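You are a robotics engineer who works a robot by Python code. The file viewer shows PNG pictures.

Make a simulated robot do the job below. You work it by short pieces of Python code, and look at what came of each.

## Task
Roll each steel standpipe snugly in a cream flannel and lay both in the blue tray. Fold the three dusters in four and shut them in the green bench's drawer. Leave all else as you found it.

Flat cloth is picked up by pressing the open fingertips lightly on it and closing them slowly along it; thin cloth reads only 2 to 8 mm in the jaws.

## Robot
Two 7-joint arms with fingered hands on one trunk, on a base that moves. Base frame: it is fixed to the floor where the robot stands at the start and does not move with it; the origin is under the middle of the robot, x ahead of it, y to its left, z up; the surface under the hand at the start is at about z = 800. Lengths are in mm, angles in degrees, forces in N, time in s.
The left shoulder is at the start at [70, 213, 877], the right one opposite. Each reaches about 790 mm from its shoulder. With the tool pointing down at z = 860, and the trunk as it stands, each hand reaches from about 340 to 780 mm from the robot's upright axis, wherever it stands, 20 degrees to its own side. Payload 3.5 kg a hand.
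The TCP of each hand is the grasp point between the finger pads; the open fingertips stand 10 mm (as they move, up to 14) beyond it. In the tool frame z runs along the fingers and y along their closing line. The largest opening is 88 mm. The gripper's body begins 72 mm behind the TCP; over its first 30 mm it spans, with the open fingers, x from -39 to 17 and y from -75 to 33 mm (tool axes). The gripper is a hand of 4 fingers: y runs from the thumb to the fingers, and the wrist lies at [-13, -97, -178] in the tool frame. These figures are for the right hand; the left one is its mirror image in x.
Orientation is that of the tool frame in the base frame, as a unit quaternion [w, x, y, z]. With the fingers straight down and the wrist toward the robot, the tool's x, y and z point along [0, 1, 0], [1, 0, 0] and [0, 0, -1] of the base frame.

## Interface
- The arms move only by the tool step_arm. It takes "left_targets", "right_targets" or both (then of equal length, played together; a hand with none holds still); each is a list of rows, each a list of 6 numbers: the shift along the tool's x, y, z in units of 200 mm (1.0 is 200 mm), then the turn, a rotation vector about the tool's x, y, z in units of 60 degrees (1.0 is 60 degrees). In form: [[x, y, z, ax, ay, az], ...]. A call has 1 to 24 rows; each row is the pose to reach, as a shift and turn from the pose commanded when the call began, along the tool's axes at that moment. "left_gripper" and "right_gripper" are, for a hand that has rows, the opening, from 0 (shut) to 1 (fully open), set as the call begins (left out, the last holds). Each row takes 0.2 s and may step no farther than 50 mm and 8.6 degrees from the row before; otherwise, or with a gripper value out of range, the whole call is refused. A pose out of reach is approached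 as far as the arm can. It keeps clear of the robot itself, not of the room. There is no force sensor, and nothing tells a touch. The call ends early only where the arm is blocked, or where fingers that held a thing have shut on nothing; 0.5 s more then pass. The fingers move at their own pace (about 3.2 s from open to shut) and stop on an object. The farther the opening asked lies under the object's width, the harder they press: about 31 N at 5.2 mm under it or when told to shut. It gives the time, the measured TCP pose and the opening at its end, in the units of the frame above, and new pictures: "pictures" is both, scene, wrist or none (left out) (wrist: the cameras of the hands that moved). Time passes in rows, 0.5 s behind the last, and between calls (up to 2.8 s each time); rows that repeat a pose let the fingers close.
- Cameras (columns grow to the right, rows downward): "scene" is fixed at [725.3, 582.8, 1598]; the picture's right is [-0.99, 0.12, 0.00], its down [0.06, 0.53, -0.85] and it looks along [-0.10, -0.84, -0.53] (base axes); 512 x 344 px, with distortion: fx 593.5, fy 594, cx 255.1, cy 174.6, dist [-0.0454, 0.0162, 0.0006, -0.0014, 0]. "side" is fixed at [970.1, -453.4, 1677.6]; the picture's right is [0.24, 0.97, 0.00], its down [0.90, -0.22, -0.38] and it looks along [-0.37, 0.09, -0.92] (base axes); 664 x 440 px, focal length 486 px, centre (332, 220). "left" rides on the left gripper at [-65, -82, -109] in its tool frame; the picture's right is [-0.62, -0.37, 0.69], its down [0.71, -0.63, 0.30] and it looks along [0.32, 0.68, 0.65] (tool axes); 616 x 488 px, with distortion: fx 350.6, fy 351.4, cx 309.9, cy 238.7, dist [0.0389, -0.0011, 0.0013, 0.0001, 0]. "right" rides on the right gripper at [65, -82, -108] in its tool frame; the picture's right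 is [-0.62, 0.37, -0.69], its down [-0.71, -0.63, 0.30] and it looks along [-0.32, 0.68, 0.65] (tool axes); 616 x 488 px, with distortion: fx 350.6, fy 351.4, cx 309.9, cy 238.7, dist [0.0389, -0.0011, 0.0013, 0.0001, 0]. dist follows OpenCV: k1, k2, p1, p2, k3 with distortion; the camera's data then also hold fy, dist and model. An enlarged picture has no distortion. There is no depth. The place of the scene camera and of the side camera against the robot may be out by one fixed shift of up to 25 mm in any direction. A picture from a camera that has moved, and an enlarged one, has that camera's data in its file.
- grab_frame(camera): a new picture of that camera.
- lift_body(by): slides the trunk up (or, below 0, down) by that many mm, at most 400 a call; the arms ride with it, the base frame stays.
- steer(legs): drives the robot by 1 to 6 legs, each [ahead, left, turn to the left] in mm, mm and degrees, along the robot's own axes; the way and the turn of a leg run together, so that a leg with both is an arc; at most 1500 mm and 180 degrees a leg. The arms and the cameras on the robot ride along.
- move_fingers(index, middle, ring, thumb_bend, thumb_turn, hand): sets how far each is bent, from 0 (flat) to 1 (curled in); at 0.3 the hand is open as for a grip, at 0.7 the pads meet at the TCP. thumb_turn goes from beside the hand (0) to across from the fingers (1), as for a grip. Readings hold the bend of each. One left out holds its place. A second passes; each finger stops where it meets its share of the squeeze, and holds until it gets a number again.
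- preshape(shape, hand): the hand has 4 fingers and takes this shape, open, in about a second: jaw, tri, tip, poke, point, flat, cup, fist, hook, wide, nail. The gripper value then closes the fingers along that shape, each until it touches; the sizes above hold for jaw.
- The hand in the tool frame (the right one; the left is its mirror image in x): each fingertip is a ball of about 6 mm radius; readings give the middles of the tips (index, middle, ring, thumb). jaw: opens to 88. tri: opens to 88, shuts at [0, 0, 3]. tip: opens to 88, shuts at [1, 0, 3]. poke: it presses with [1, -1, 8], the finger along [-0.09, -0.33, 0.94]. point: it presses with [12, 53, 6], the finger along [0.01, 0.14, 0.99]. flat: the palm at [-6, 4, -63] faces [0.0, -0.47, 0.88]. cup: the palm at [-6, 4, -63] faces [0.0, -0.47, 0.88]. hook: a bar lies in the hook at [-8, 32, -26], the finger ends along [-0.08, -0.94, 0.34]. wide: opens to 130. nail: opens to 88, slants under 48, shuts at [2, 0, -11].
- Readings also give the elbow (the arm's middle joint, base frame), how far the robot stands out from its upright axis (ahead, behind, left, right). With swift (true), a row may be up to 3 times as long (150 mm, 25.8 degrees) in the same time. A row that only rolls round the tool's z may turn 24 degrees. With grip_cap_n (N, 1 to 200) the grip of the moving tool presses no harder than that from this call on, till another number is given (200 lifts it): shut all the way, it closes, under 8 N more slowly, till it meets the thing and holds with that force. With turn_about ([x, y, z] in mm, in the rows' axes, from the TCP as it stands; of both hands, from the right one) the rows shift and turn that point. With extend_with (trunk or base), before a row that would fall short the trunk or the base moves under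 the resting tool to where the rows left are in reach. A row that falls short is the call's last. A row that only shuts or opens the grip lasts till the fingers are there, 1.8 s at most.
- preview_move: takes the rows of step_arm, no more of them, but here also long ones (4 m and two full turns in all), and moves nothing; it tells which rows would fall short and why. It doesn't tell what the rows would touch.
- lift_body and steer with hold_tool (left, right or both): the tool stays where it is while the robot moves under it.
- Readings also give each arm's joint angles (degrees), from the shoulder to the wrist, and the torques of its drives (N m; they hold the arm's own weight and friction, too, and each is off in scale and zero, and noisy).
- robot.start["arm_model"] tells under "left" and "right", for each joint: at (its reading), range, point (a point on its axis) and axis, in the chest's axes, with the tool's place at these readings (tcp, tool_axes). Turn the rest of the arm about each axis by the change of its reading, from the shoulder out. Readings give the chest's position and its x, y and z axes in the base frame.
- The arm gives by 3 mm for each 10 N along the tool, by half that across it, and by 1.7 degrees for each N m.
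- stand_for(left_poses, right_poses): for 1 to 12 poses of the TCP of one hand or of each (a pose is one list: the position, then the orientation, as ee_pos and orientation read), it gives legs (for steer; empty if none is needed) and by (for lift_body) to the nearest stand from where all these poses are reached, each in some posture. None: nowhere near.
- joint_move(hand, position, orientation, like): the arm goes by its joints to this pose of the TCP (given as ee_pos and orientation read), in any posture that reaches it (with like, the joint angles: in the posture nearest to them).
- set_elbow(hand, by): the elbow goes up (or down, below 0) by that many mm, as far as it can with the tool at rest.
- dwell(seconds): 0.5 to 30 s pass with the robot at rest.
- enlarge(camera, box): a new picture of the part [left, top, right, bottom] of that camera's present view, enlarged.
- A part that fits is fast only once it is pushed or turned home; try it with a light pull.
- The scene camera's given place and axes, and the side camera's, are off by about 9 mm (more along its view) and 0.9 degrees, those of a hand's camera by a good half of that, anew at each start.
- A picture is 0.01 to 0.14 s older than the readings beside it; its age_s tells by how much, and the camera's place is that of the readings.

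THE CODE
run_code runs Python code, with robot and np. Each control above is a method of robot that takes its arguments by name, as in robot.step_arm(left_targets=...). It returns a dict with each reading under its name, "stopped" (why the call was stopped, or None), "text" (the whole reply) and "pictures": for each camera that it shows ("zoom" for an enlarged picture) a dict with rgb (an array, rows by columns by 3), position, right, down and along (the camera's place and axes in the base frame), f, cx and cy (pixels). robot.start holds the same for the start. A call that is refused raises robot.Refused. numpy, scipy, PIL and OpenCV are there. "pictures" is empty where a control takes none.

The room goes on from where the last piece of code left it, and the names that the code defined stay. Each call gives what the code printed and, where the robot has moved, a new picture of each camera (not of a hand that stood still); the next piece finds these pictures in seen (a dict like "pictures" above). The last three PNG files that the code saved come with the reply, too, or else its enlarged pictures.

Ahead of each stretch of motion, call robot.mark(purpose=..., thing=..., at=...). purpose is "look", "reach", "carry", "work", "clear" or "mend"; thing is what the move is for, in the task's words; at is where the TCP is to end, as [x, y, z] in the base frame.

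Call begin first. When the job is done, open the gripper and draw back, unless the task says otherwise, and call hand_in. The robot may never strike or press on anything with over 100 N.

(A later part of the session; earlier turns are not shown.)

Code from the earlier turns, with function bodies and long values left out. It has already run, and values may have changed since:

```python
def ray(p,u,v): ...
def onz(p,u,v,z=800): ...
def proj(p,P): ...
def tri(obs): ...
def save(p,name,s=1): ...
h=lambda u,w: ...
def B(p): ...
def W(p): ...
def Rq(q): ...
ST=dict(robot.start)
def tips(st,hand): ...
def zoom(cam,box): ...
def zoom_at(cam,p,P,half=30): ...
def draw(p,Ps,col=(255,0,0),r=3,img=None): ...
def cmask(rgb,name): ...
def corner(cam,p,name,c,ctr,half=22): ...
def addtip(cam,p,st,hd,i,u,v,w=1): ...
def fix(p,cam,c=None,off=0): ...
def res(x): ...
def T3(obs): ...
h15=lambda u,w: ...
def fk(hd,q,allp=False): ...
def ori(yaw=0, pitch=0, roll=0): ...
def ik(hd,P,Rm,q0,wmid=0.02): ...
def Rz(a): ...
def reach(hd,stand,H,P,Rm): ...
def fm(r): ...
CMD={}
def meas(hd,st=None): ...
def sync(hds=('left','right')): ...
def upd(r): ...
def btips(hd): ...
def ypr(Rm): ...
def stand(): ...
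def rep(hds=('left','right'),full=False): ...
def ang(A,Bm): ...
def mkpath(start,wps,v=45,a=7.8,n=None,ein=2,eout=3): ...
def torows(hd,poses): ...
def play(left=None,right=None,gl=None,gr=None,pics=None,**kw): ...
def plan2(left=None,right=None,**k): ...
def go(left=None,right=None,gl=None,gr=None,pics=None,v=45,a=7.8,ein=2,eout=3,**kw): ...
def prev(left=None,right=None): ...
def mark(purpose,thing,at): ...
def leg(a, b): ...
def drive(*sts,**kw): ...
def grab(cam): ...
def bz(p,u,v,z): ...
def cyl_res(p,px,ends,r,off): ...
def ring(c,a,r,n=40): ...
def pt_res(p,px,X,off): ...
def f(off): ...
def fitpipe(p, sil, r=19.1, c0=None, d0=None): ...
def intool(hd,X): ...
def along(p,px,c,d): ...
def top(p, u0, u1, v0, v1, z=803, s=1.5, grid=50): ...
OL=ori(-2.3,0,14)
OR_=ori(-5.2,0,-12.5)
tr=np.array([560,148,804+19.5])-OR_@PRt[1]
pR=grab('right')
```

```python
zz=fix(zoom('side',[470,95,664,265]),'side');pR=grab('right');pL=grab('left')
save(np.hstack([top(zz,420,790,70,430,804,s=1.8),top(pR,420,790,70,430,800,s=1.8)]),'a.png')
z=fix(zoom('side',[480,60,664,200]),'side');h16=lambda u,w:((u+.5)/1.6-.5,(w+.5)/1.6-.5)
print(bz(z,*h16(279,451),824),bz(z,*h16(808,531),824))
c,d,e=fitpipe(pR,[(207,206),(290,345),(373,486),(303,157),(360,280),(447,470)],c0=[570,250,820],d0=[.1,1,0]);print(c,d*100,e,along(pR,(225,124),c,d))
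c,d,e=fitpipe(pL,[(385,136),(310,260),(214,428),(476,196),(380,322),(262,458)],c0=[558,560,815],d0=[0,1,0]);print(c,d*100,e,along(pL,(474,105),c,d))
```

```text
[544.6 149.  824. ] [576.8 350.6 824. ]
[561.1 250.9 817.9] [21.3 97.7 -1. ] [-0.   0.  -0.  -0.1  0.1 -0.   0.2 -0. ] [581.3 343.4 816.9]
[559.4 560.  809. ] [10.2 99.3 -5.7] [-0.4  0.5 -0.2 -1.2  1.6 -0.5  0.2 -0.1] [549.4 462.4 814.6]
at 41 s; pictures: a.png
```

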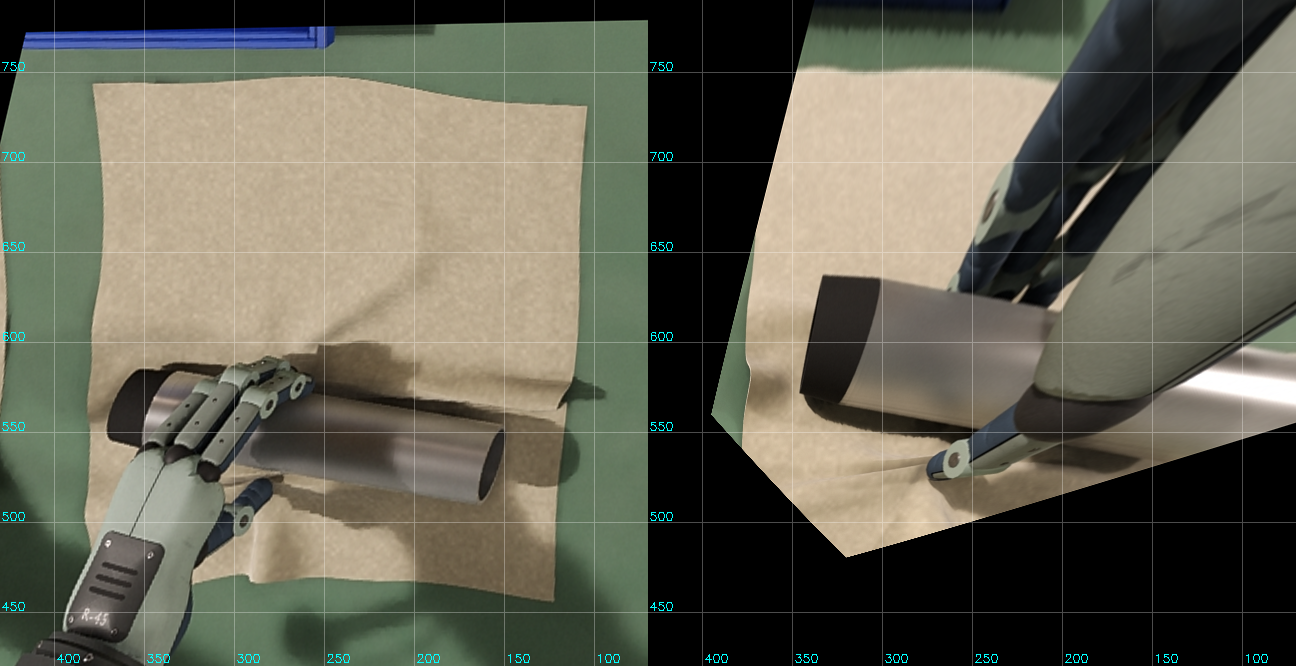

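```python
mark('mend','steel standpipe',[561,252,822])
OG=ori(-10.5,0,0)
go(right=[([561.5,253,822],OG)],left=[(CMD['left'][0]+[0,0,28],OL)],gr=58,gl=54,v=10,a=4,ein=1,eout=1)
play(right=[CMD['right']],gr=0,grip_cap_n=14)
rep(full=True)
save(fix(zoom('side',[480,60,664,200]),'side'),'a.png',1.6)
```

```text
t 44.9 stand [ 87.3 260.2  -0.3] H 1148.7
  left [554.3 555.1 847.6] ypr [-2.2  0.  14.1] err [-0.5  0.  -0.3] w 51.5 q [126, 42, 23, 124, 37, 38, -32]
    tips [[-4.6, 33.5, 2.9], [9.9, 32.0, 2.9], [23.3, 32.7, 0.2], [-0.7, -32.5, 2.4]] z [843.7 847.2 853.1 845.1] bend [0.46, 0.46, 0.45, 0.48, 1.0] tq [11.22, -4.57, 4.47, -1.19, -0.21, 0.6, 0.06]
  right [561.  253.3 821.7] ypr [-10.3   0.1  -0.2] err [-0.5  0.3 -0.3] w 32.7 q [108, -9, 50, 101, 63, 23, 30]
    tips [[6.2, 20.3, 3.0], [-8.5, 22.0, 3.4], [-22.4, 21.7, 0.6], [1.2, -24.1, 1.3]] z [818.7 818.4 821.2 820.3] bend [0.56, 0.56, 0.56, 0.55, 1.0] tq [12.53, 2.84, 3.66, -1.82, 0.59, 0.45, 0.06]
at 45 s; pictures: scene, right, left, side, a.png
```

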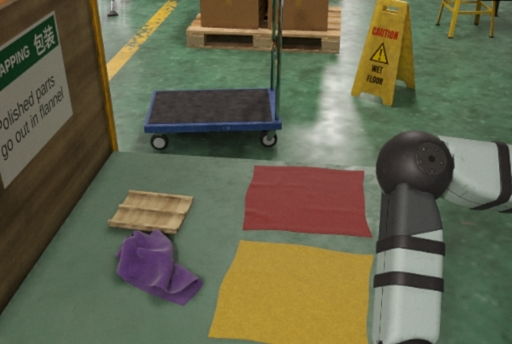

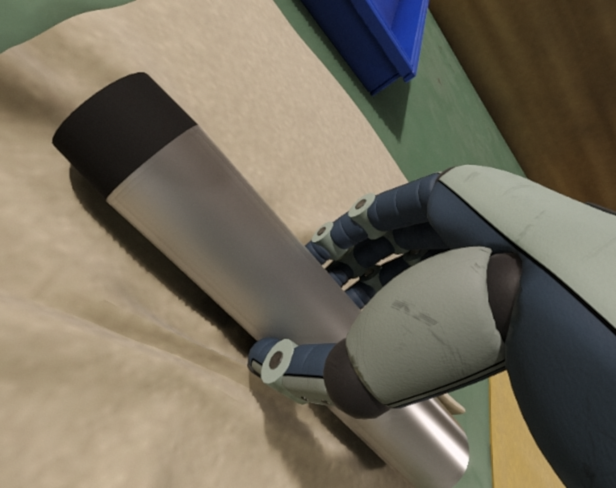

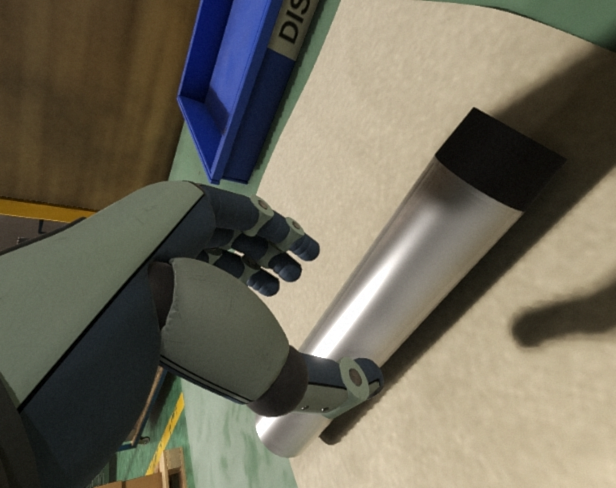

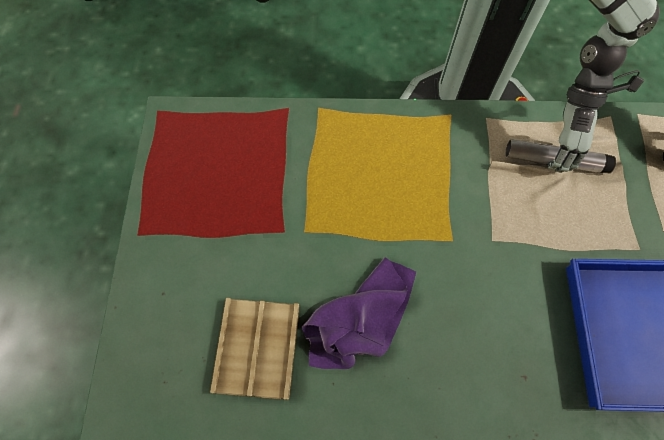

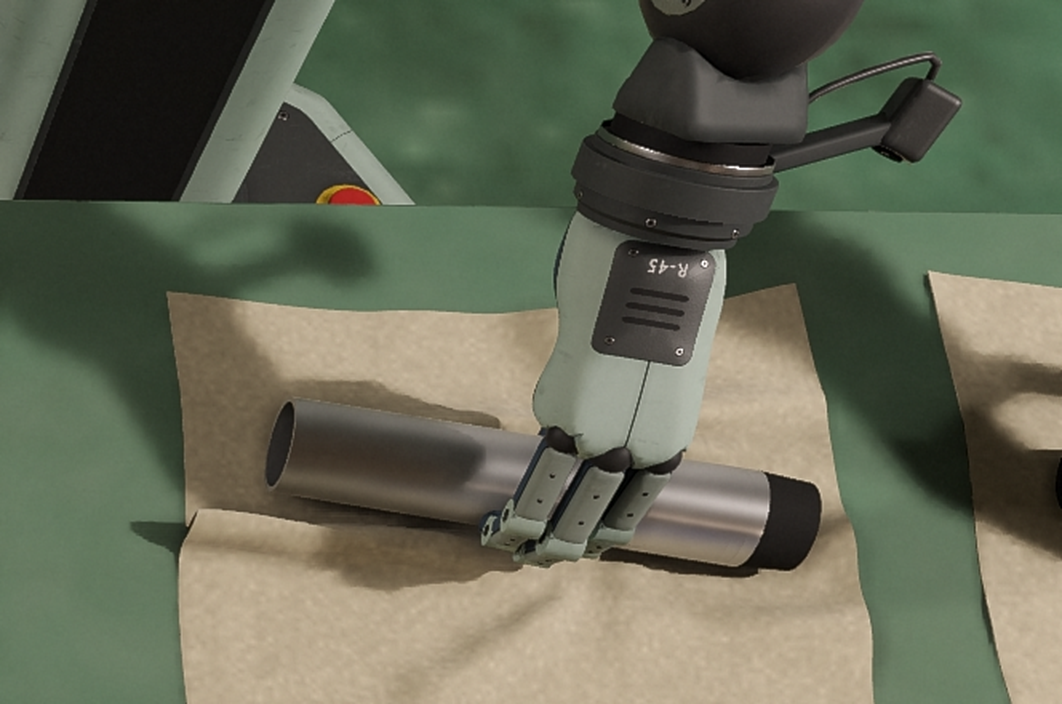

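```python
OS=ori(-80,0,0)
prev(left=[([545,520,890],ori(-15,0,8)),([490,300,870],ori(-70,0,0)),([482,255,815],OS)])
mark('mend','cream flannel',[482,255,815])
go(right=[([561.5,253,850],OG),([575,70,865],ori(-1,0,0))],left=[([552,545,880],ori(-5,0,12)),([505,380,880],ori(-50,0,3)),([484,265,850],ori(-78,0,0)),([482,255,816],OS)],gl=88,v=40)
rep(full=True)
zz=fix(zoom('side',[470,95,664,265]),'side');pL=grab('left')
save(np.hstack([top(zz,420,790,70,430,804,s=1.8),top(pL,420,790,70,430,798,s=1.8)]),'a.png')
```

```text
left hand would fall short: row 2, 3 (row 2: the arm would meet the other arm; short by 12.0 mm and 3.0 degrees; the last pose is in reach with the trunk moved by -350.0 mm; with extend_with the robot looks for a place from which the rows are in reach)
left fingertips at the last pose, as now bent (base frame): [[524.0, 91.0, 811.0], [539.0, 91.0, 811.0], [552.0, 89.0, 814.0], [534.0, 156.0, 812.0]]
t 48.9 stand [ 87.3 260.2  -0.3] H 1149.6
  left [482.4 255.7 815. ] ypr [-79.9  -0.2  -0.1] err [ 0.4  0.7 -1. ] w 87.6 q [107, 19, 40, 114, 7, 5, -85]
    tips [[-5.1, 49.8, 2.7], [9.8, 48.6, 3.4], [23.1, 50.3, -0.7], [0.3, -50.6, 0.7]] z [812.1 811.4 815.5 814.5] bend [0.3, 0.31, 0.3, 0.33, 0.98] tq [12.67, 0.98, 5.3, -0.64, -1.13, 0.05, 0.03]
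  right [575.5  70.5 865.1] ypr [-1.5  0.2  0. ] err [0.5 0.5 0.1] w 32.1 q [121, 31, 36, 121, 40, 31, -11]
    tips [[5.4, 20.7, 3.5], [-9.9, 22.0, 3.5], [-22.4, 21.7, 0.6], [-1.1, -24.4, 1.9]] z [861.7 861.7 864.6 863.1] bend [0.56, 0.56, 0.55, 0.55, 1.0] tq [12.02, -1.48, 4.83, -1.63, -0.23, 0.86, 0.06]
at 49 s; pictures: scene, right, left, side, a.png
```

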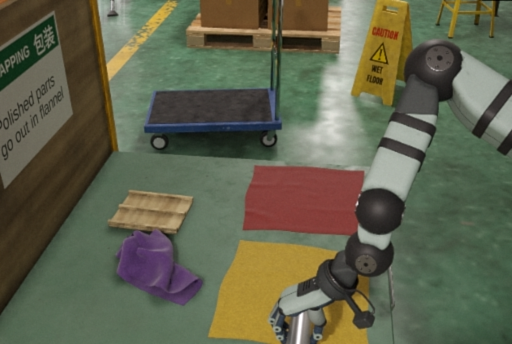

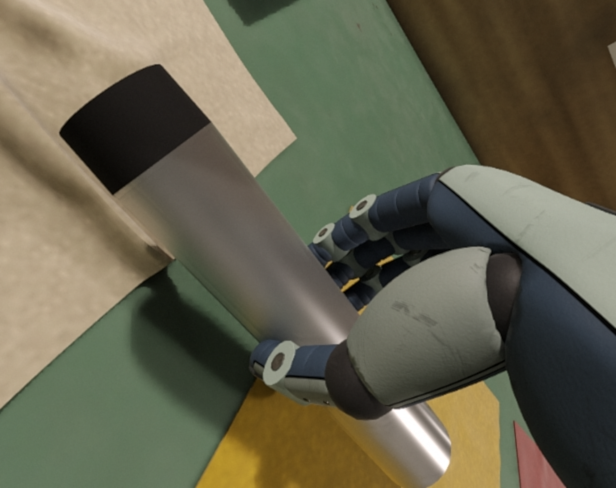

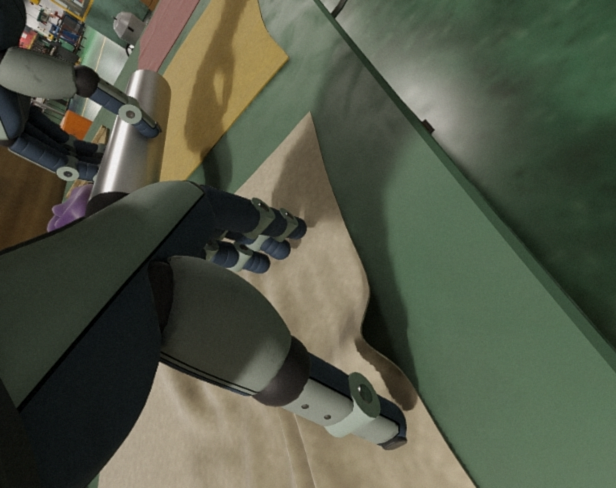

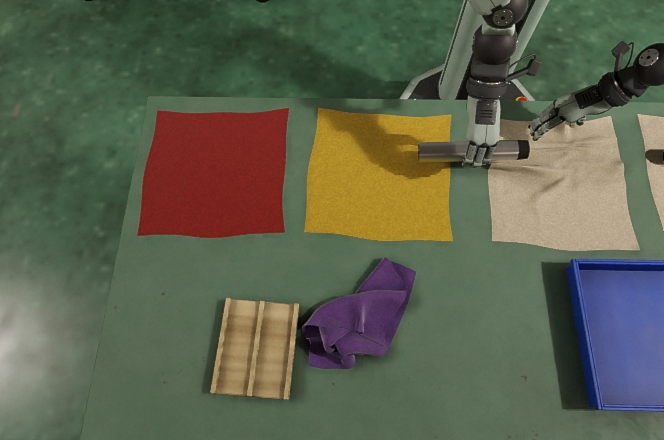

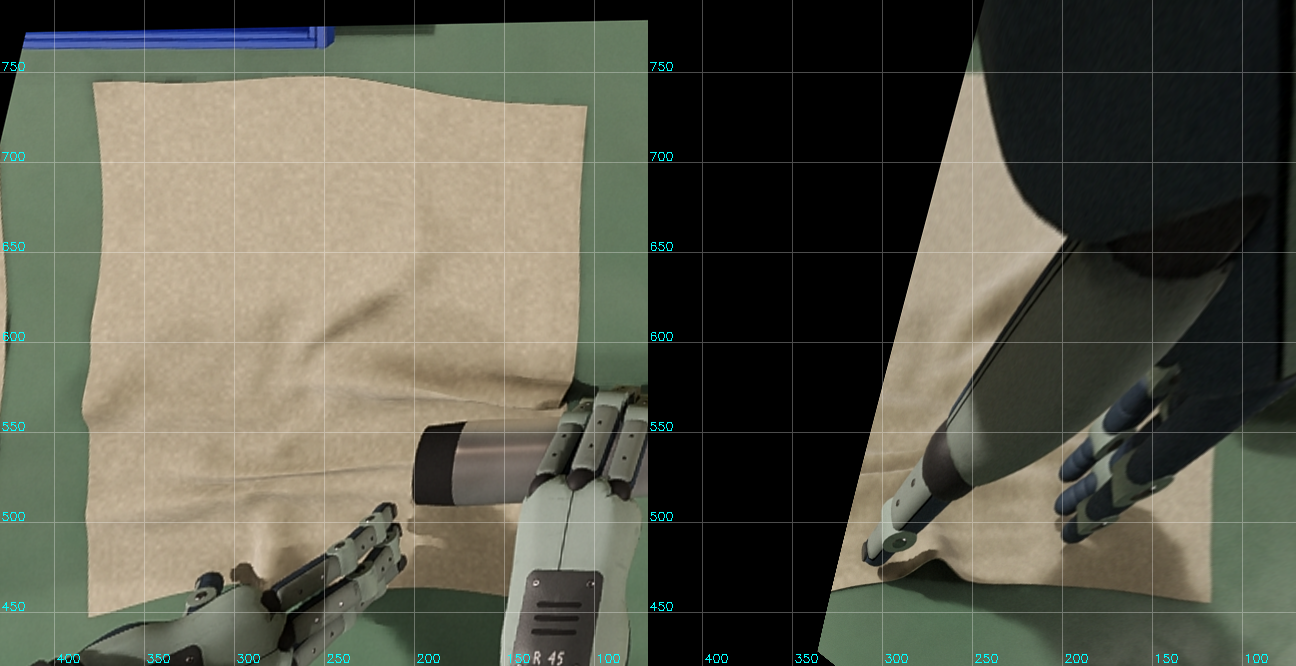

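```python
go(left=[([483,255,805.5],OS)],v=5,ein=0,eout=1)
rep(('left',),True)
```

```text
t 49.9 stand [ 87.3 260.2  -0.3] H 1149.8
  left [484.1 254.5 807.1] ypr [-79.8   0.3   0.1] err [ 1.1 -0.5  1.6] w 87.2 q [106, 19, 40, 112, 6, 5, -86]
    tips [[-5.1, 49.8, 2.7], [9.1, 49.7, 3.0], [23.1, 50.3, -0.7], [0.3, -50.6, 0.7]] z [804.7 804.4 808.1 806.1] bend [0.3, 0.3, 0.3, 0.3, 0.97] tq [10.93, 0.06, 3.69, -0.31, -0.28, -0.05, 0.0]
at 50 s; pictures: scene, left, side
```

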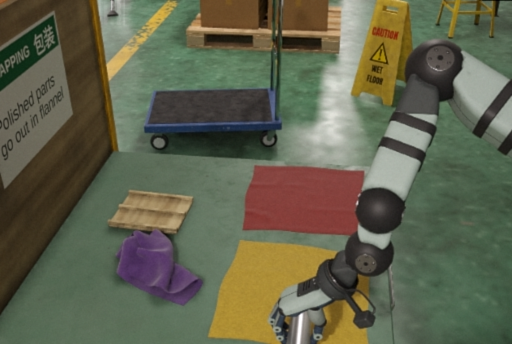

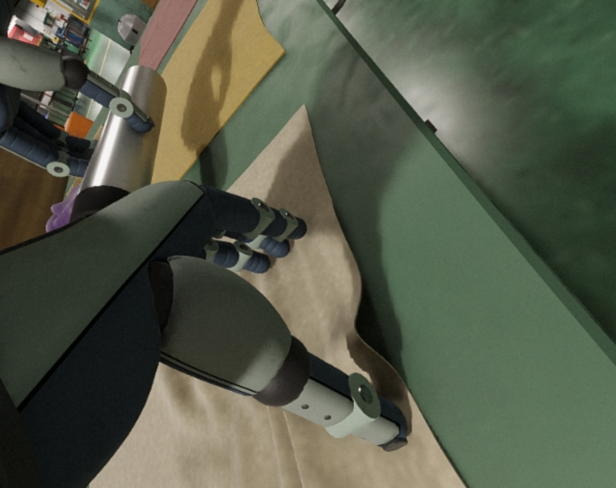

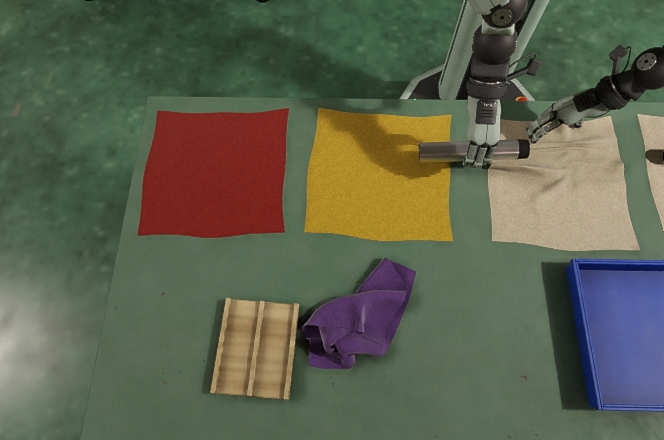

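```python
mark('mend','cream flannel',[461,255,806])
go(left=[([461,255,805.8],ori(-83,0,0))],v=6,ein=1,eout=1)
rep(('left',),True)
zz=fix(zoom('side',[470,95,664,265]),'side')
save(top(zz,400,790,70,430,804,s=1.8),'a.png')
```

```text
t 51.4 stand [ 87.3 260.2  -0.3] H 1149.7
  left [463.  254.4 807.4] ypr [-83.    0.4   0.3] err [ 2.  -0.6  1.6] w 82.3 q [106, 19, 39, 116, 5, 7, -88]
    tips [[-5.1, 49.8, 2.7], [9.1, 49.7, 3.0], [23.1, 50.3, -0.7], [0.3, -50.7, 0.9]] z [805.1 804.8 808.6 806.1] bend [0.3, 0.3, 0.3, 0.34, 0.97] tq [12.04, -0.55, 3.69, 0.12, -0.3, -0.04, -0.01]
at 51 s; pictures: scene, left, side, a.png
```

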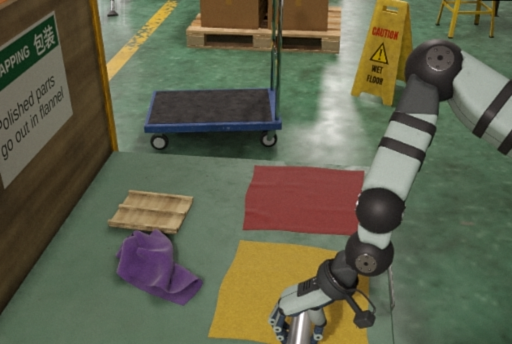

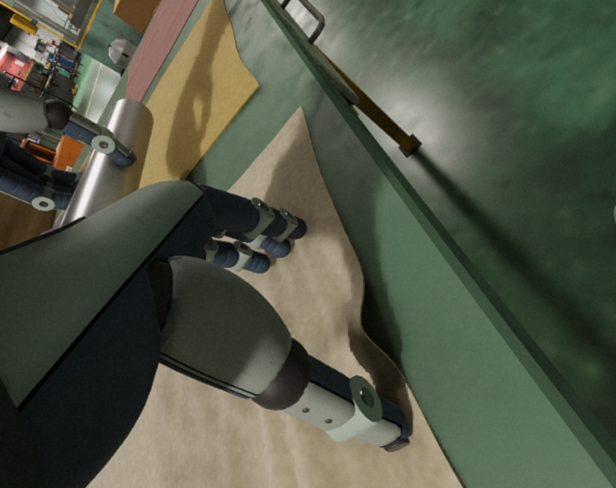

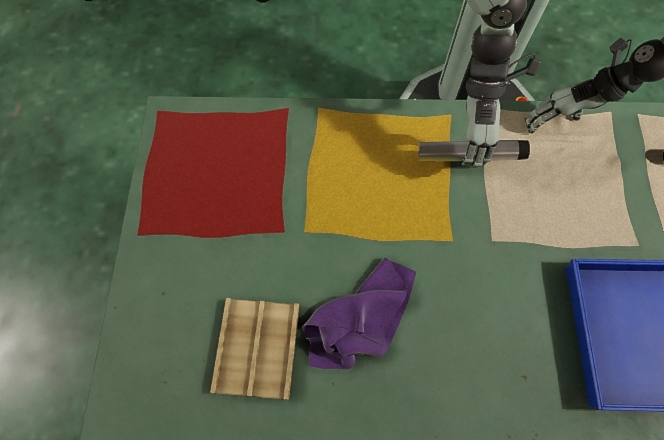

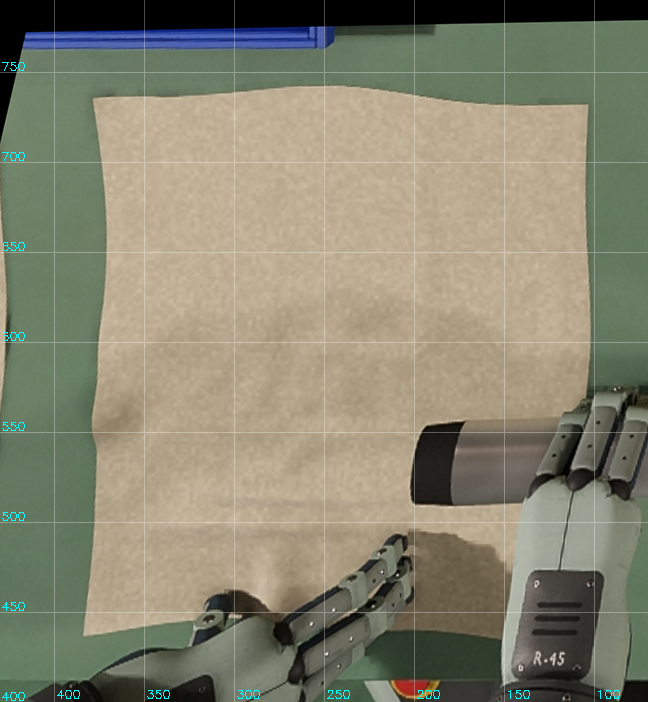

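```python
pR=grab('right')
c,d,e=fitpipe(pR,[(112,194),(200,292),(392,475),(211,123),(300,240),(446,440)],c0=[575,70,860],d0=[0,1,0]);e1=along(pR,(110,96),c,d);print(c,d*100,e,intool('right',e1),intool('right',e1-200.5*d))
z=fix(zoom('side',[400,110,550,190]),'side');save(z,'a.png',1.5)
```

```text
[576.2  70.  856.9] [-6.  98.  18.8] [-1.3  1.5 -0.3 -0.4  0.3 -0.1 -0.1  0.4] [92.4 -5.8 -9.6] [-104.1    9.2   27.5]
at 51 s; pictures: a.png
```

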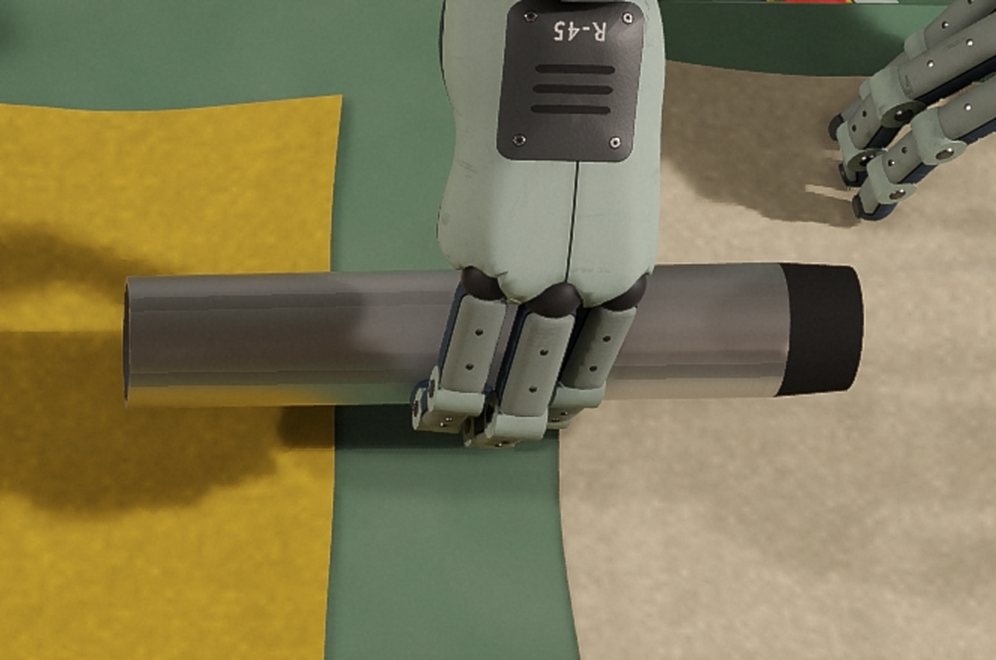

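```python
for t in (0,10,15,20): 
    a_,b_=bz(z,*h15(126,342),858-t),bz(z,*h15(853,328),858+t);print(t,a_,b_,np.linalg.norm(a_-b_))
OP=ori(-3.5,0,-8)
mark('carry','steel standpipe',[551,247,823])
go(left=[([461,256,830],ori(-83,0,0)),([475,400,865],ori(-40,0,0)),([475,440,865],ori(-15,0,-2))],right=[([575,72,866],ori(-1,0,0)),([565,130,866],ori(-2,0,-4)),([552,240,850],OP),([551,247,827],OP)],gl=34,v=35)
rep(full=True)
zz=fix(zoom('side',[470,95,664,265]),'side')
save(top(zz,400,790,70,430,804,s=1.8),'a.png')
```

```text
0 [572.4 -35.  858. ] [564.1 174.2 858. ] 209.39728706281372
10 [566.6 -33.2 848. ] [570.  169.8 868. ] 203.9749926835585
15 [563.6 -32.3 843. ] [573.  167.6 873. ] 202.2819684686575
20 [560.7 -31.3 838. ] [575.9 165.4 878. ] 201.2928183254098
t 55.0 stand [ 87.3 260.2  -0.3] H 1148.2
  left [475.3 440.1 864.6] ypr [-15.    0.2  -2. ] err [ 0.3  0.1 -0.4] w 32.9 q [128, 46, 25, 142, 25, 40, -36]
    tips [[-4.0, 23.0, 3.5], [9.2, 22.1, 3.0], [23.4, 23.5, 0.0], [-0.7, -23.6, 2.6]] z [861.3 861.4 863.9 861.9] bend [0.55, 0.55, 0.54, 0.55, 1.0] tq [9.74, -4.95, 4.47, 0.27, -0.57, 0.4, 0.1]
  right [551.5 247.3 827.2] ypr [-3.3 -0.  -8. ] err [0.5 0.3 0.2] w 31.9 q [110, -12, 49, 102, 64, 20, 24]
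    tips [[5.4, 20.7, 3.5], [-8.9, 22.0, 2.8], [-23.2, 22.3, 0.4], [0.3, -24.3, 1.8]] z [823.  825.7 830.  825.4] bend [0.56, 0.56, 0.56, 0.55, 1.0] tq [12.25, 2.12, 3.67, -2.23, 0.87, 0.7, 0.08]
at 55 s; pictures: scene, right, left, side, a.png
```

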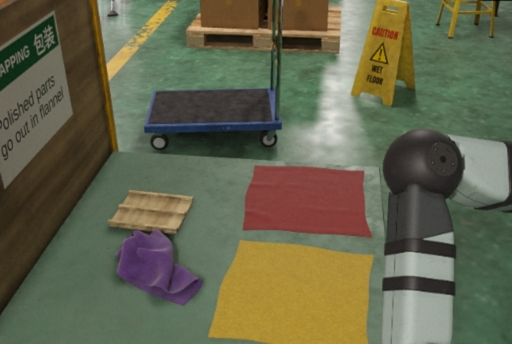

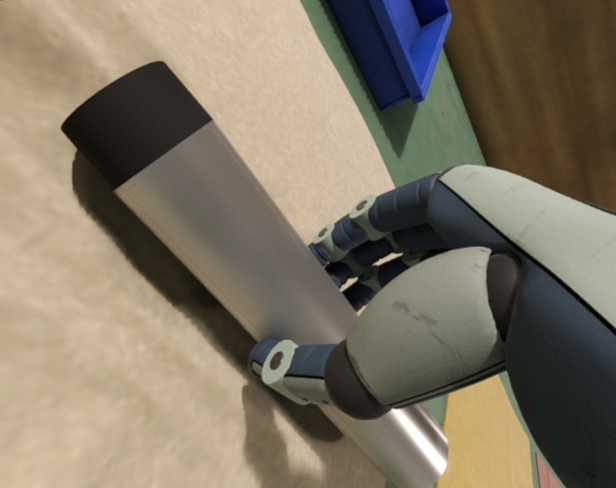

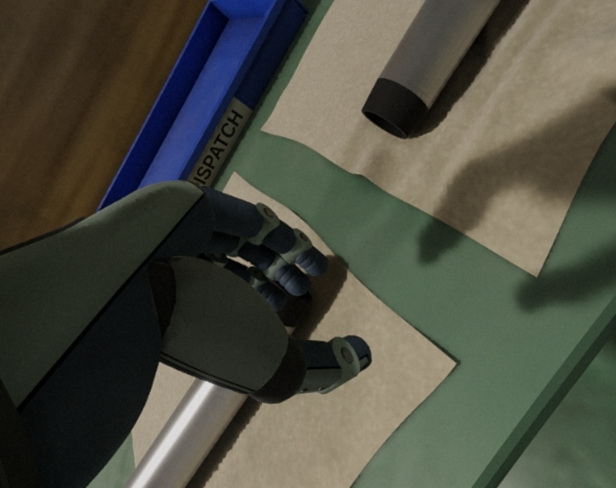

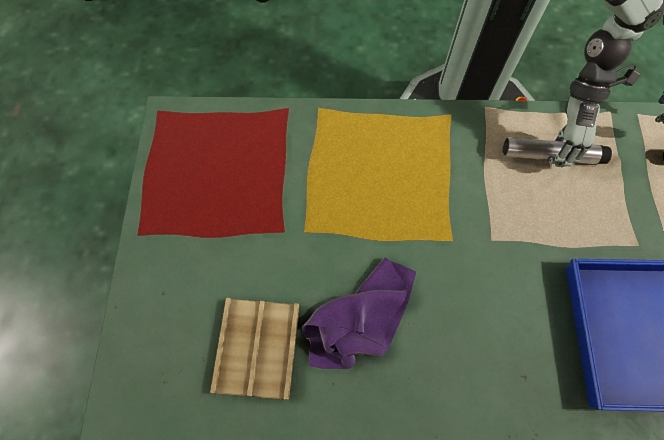

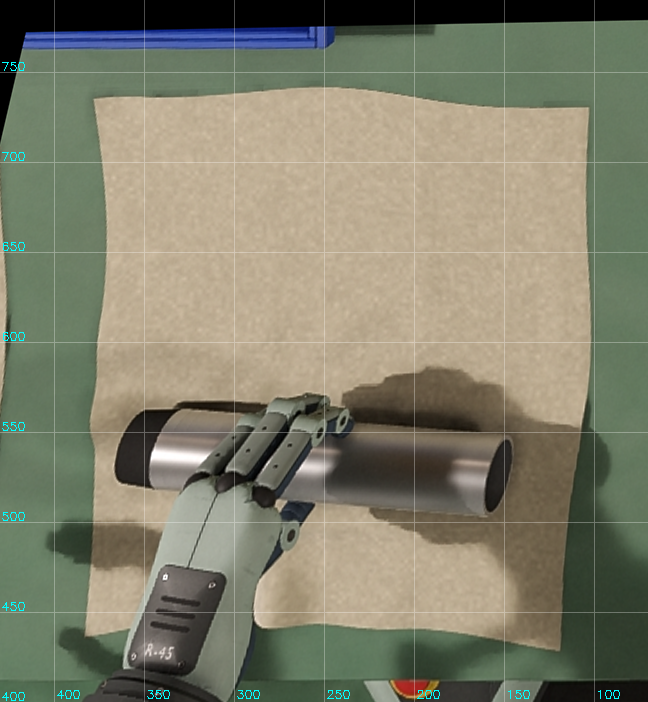

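```python
OP=ori(-0.8,0,-7)
go(right=[([551,246,822],OP)],v=3,a=2,ein=0,eout=0)
rep(('right',),True)
mark('clear','steel standpipe',[551,246,822])
play(right=[CMD['right']],gr=50)
rep(('right',),True)
zz=fix(zoom('side',[470,95,664,265]),'side')
save(top(zz,400,790,70,430,823,s=1.8),'a.png')
```

```text
t 55.8 stand [ 87.3 260.2  -0.3] H 1148.2
  right [551.2 246.1 822. ] ypr [-1.   0.2 -7. ] err [0.2 0.1 0. ] w 32.5 q [110, -11, 48, 104, 62, 23, 22]
    tips [[5.4, 20.7, 3.5], [-10.6, 21.4, 2.3], [-22.8, 21.2, 1.8], [1.0, -24.1, 2.3]] z [817.9 821.1 823.1 819.5] bend [0.56, 0.57, 0.56, 0.55, 1.0] tq [12.73, 3.06, 3.67, -2.21, 0.6, 0.68, 0.01]
t 57.2 stand [ 87.3 260.2  -0.3] H 1148.2
  right [551.5 245.9 822.5] ypr [-1.   0.2 -7.1] err [ 0.5 -0.1  0.5] w 49.6 q [110, -11, 48, 104, 62, 23, 22]
    tips [[5.1, 31.3, 3.6], [-8.7, 31.1, 3.0], [-23.1, 32.0, 0.2], [0.4, -32.1, 1.9]] z [818.4 820.7 825.3 820.4] bend [0.47, 0.47, 0.47, 0.48, 1.0] tq [11.47, 2.28, 3.33, -1.59, 0.48, 0.49, 0.04]
at 57 s; pictures: scene, right, side, a.png
```

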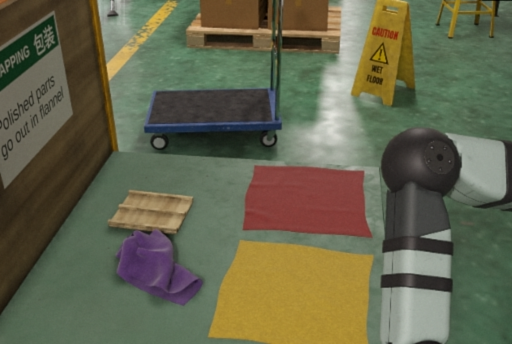

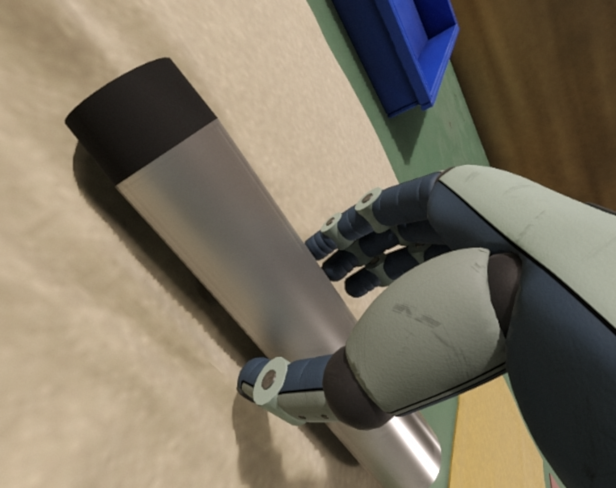

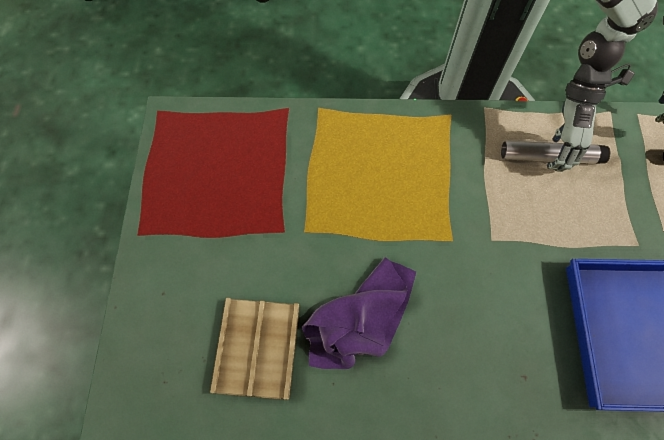

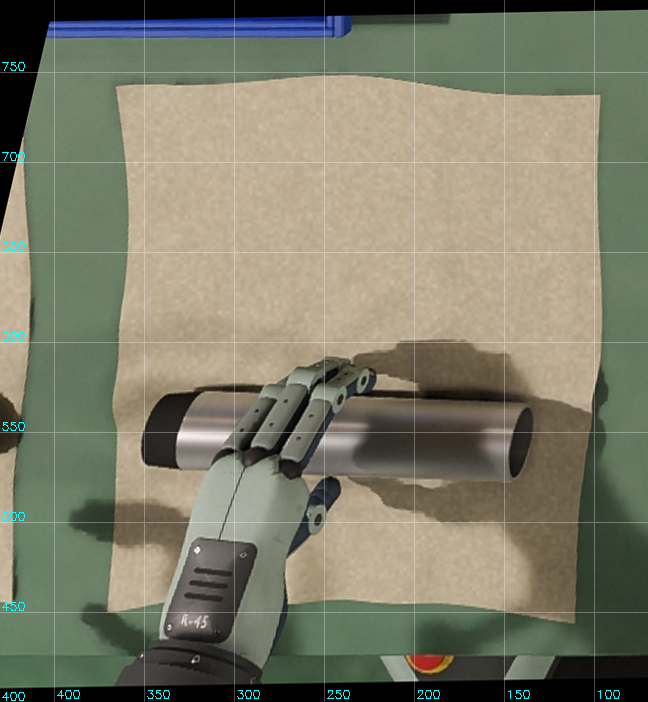

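```python
OPR=ori(8,0,2);OPL=ori(-12,0,-2)
pr=np.array([466.5,168,0.]);pl=np.array([473,318,0.])
Zv=np.array([0,0,1.])
mark('reach','cream flannel',pr+Zv*815)
go(right=[([551,246,858],ori(0,0,-5))],v=25,ein=1,eout=0)
go(right=[([520,200,868],ori(5,0,0)),(pr+Zv*845,OPR),(pr+Zv*815,OPR)],left=[([475,400,864],ori(-14,0,-2)),(pl+Zv*840,OPL),(pl+Zv*815,OPL)],gr=33,v=30,ein=0)
rep(full=True)
zz=fix(zoom('side',[470,60,664,200]),'side');save(draw(zz,np.vstack([tips(ST,'left'),tips(ST,'right')])),'a.png',1.6)
pR=grab('right');pL=grab('left')
save(np.hstack([draw(dict(p,rgb=p['rgb']),[[0,0,0]]) if 0 else top(p,400,620,90,400,799,s=2) for p in(pL,pR)]),'b.png')
print(btips('left'),btips('right'))
```

```text
t 60.4 stand [ 87.3 260.2  -0.3] H 1149.8
  left [473.2 317.7 814.9] ypr [-11.9  -0.   -1.7] err [ 0.2 -0.3 -0.1] w 33.1 q [113, 2, 38, 131, 43, 47, 15]
    tips [[-4.0, 23.0, 3.5], [9.2, 22.1, 3.0], [23.4, 23.5, 0.0], [-0.7, -23.6, 2.6]] z [811.5 811.6 814.2 812.3] bend [0.55, 0.55, 0.54, 0.55, 1.0] tq [11.97, 1.96, 3.24, 0.01, 0.15, 0.56, 0.05]
  right [466.8 168.3 815.6] ypr [8.2 0.1 1.9] err [0.3 0.3 0.6] w 33.2 q [109, 9, 42, 134, 53, 50, 18]
    tips [[5.2, 22.0, 2.8], [-9.5, 22.0, 3.0], [-22.3, 22.9, 1.0], [-0.7, -23.4, 2.2]] z [813.  812.3 813.9 813.3] bend [0.55, 0.56, 0.55, 0.54, 1.0] tq [10.84, 0.38, 3.31, 0.24, 0.27, 0.41, 0.09]
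[[494.9 309.  811.5]
 [496.7 322.1 811.6]
 [501.  335.8 814.2]
 [450.  321.8 812.3]] [[487.8 176.7 813. ]
 [489.9 162.1 812.3]
 [492.6 149.5 813.9]
 [443.7 164.4 813.3]]
at 60 s; pictures: scene, right, left, side, a.png, b.png
```

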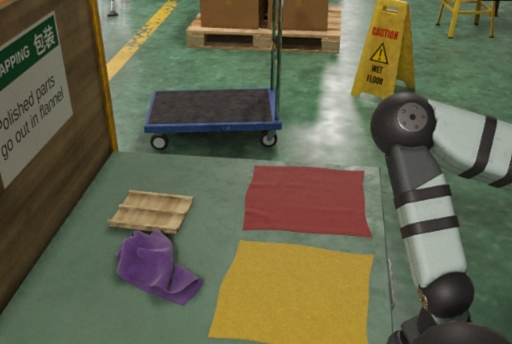

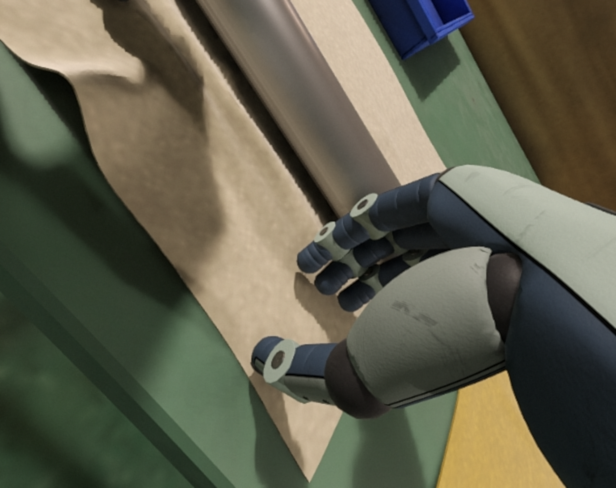

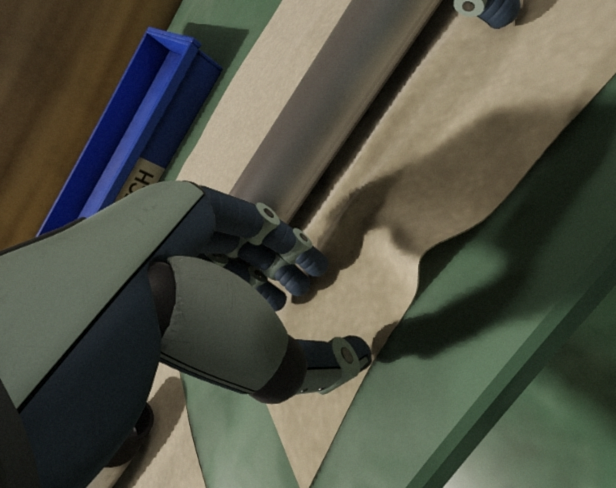

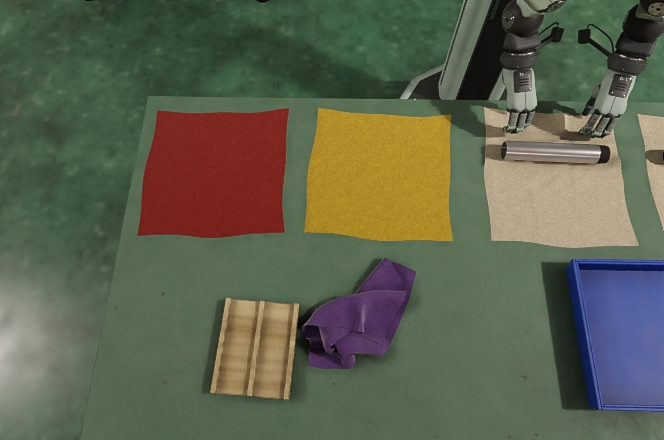

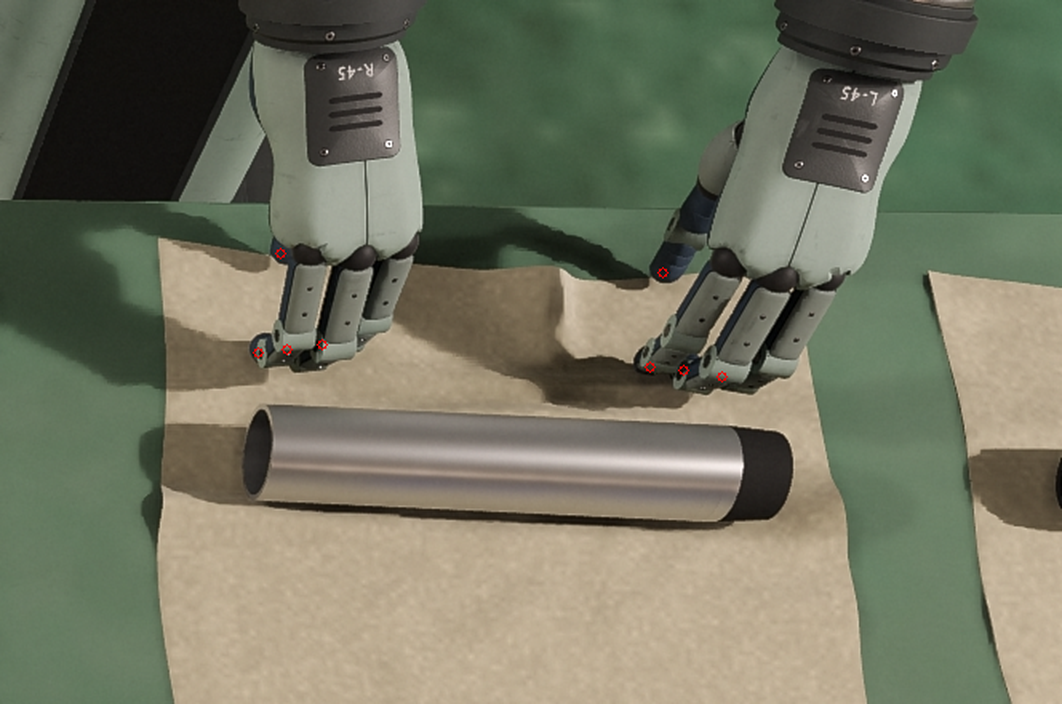

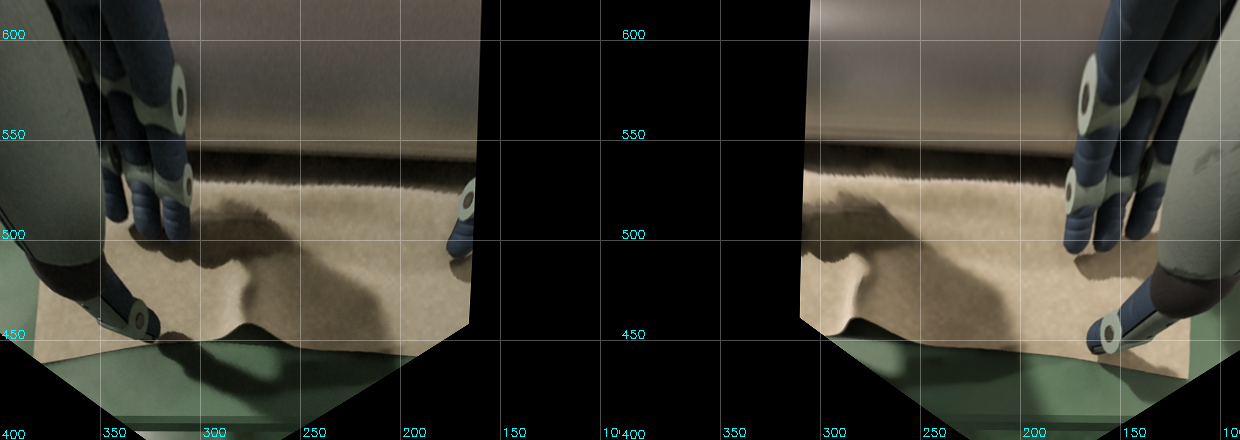

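```python
pl=np.array([477.5,318,806.2]);pr=np.array([469.5,168,806.7])
go(left=[(pl+[0,0,4],OPL),(pl,OPL)],right=[(pr+[0,0,4],OPR),(pr,OPR)],v=4.5,ein=0,eout=1)
rep(full=True)
```

```text
t 61.5 stand [ 87.3 260.2  -0.3] H 1150.2
  left [477.7 317.9 809.3] ypr [-11.9   0.   -1.9] err [ 0.2 -0.1  3.1] w 34.2 q [112, 3, 37, 129, 41, 47, 12]
    tips [[-4.0, 23.0, 3.5], [9.1, 22.2, 2.9], [23.4, 23.5, 0.0], [0.2, -24.0, 2.9]] z [805.9 806.1 808.5 806.4] bend [0.55, 0.55, 0.54, 0.54, 1.0] tq [9.5, 1.66, 1.61, -0.12, 0.09, -0.45, -0.11]
  right [469.6 168.9 809.7] ypr [8.  0.3 1.9] err [0.1 0.9 3. ] w 34.2 q [108, 10, 41, 132, 51, 50, 15]
    tips [[5.2, 22.0, 2.8], [-9.5, 22.0, 3.0], [-22.3, 22.9, 1.0], [-0.7, -23.4, 2.2]] z [807.2 806.5 808.1 807.4] bend [0.55, 0.56, 0.55, 0.54, 1.0] tq [9.13, 0.95, 2.06, 0.71, 0.0, -0.16, -0.07]
at 61 s; pictures: scene, right, left, side
```

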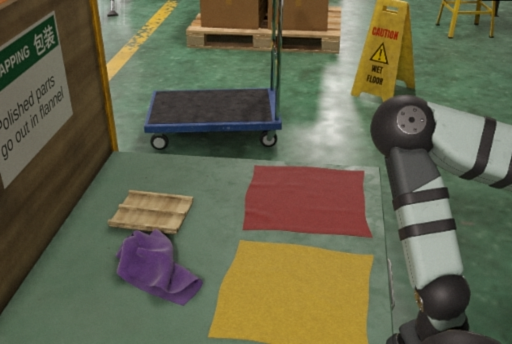

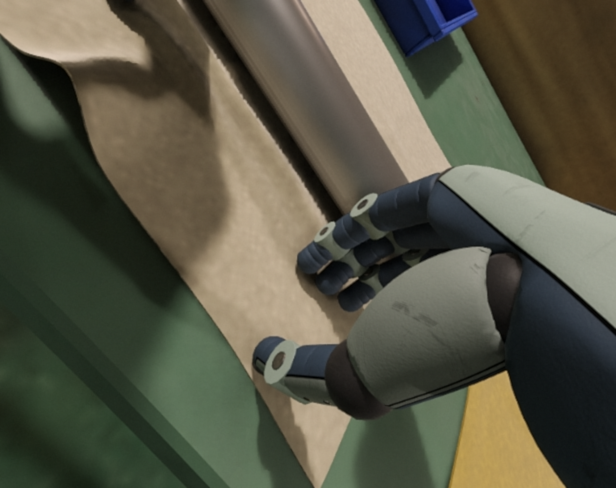

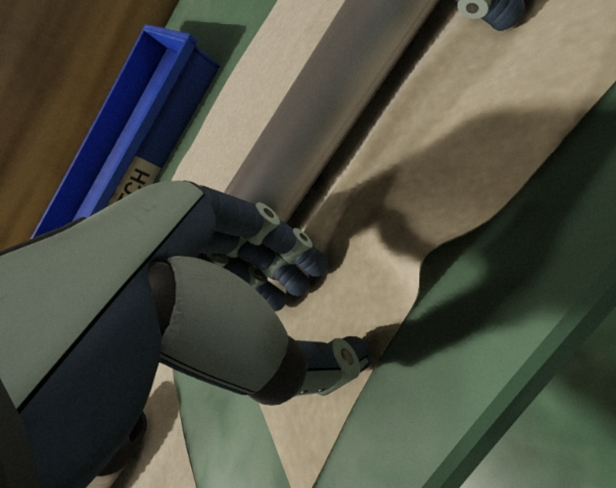

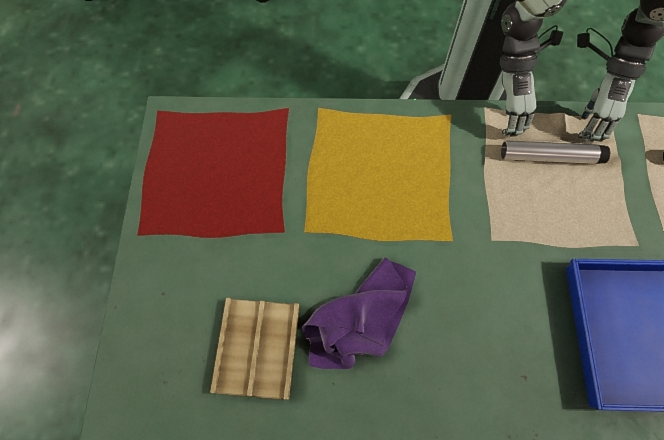

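```python
def slide(hd,z,dist,n=6,hold=1,dirn=None):
    p,Rm=CMD[hd];p=np.array([p[0],p[1],z]);y=Rm[:,1].copy() if dirn is None else np.array(dirn,float);y[2]=0;y/=np.linalg.norm(y)
    return [(p+y*dist*min(1,(i+1)/n),Rm) for i in range(n+hold)]
mark('work','cream flannel',pr+[15,2,1])
play(left=slide('left',807.6,15),right=slide('right',808,15),gl=0,gr=0,grip_cap_n=22)
rep(full=True)
save(zoom('side',[470,60,664,200]),'a.png',1.6)
```

```text
t 63.4 stand [ 87.3 260.2  -0.3] H 1150.0
  left [493.5 314.8 809.9] ypr [-11.8   0.1  -2. ] err [ 1.3 -0.1  2.3] w 0.0 q [112, 4, 37, 127, 39, 44, 8]
    tips [[-6.1, 1.9, 3.0], [8.6, 1.9, 3.5], [22.8, -0.9, 0.9], [0.4, -10.0, 3.2]] z [807.1 806.1 808.2 806.7] bend [0.71, 0.71, 0.72, 0.7, 1.0] tq [9.73, 0.38, 2.24, -0.5, 0.07, 0.07, 0.0]
  right [484.8 171.  811.2] ypr [8.1 0.3 2. ] err [0.4 0.9 3.2] w 0.0 q [109, 12, 41, 130, 47, 48, 9]
    tips [[6.2, 2.5, 3.9], [-9.3, 2.7, 4.1], [-22.9, -0.3, -0.6], [0.4, -9.0, 3.5]] z [807.5 806.8 811.  807.7] bend [0.7, 0.71, 0.72, 0.7, 1.0] tq [8.38, 0.06, 2.08, 0.11, 0.15, -0.08, 0.05]
at 64 s; pictures: scene, right, left, side, a.png
```

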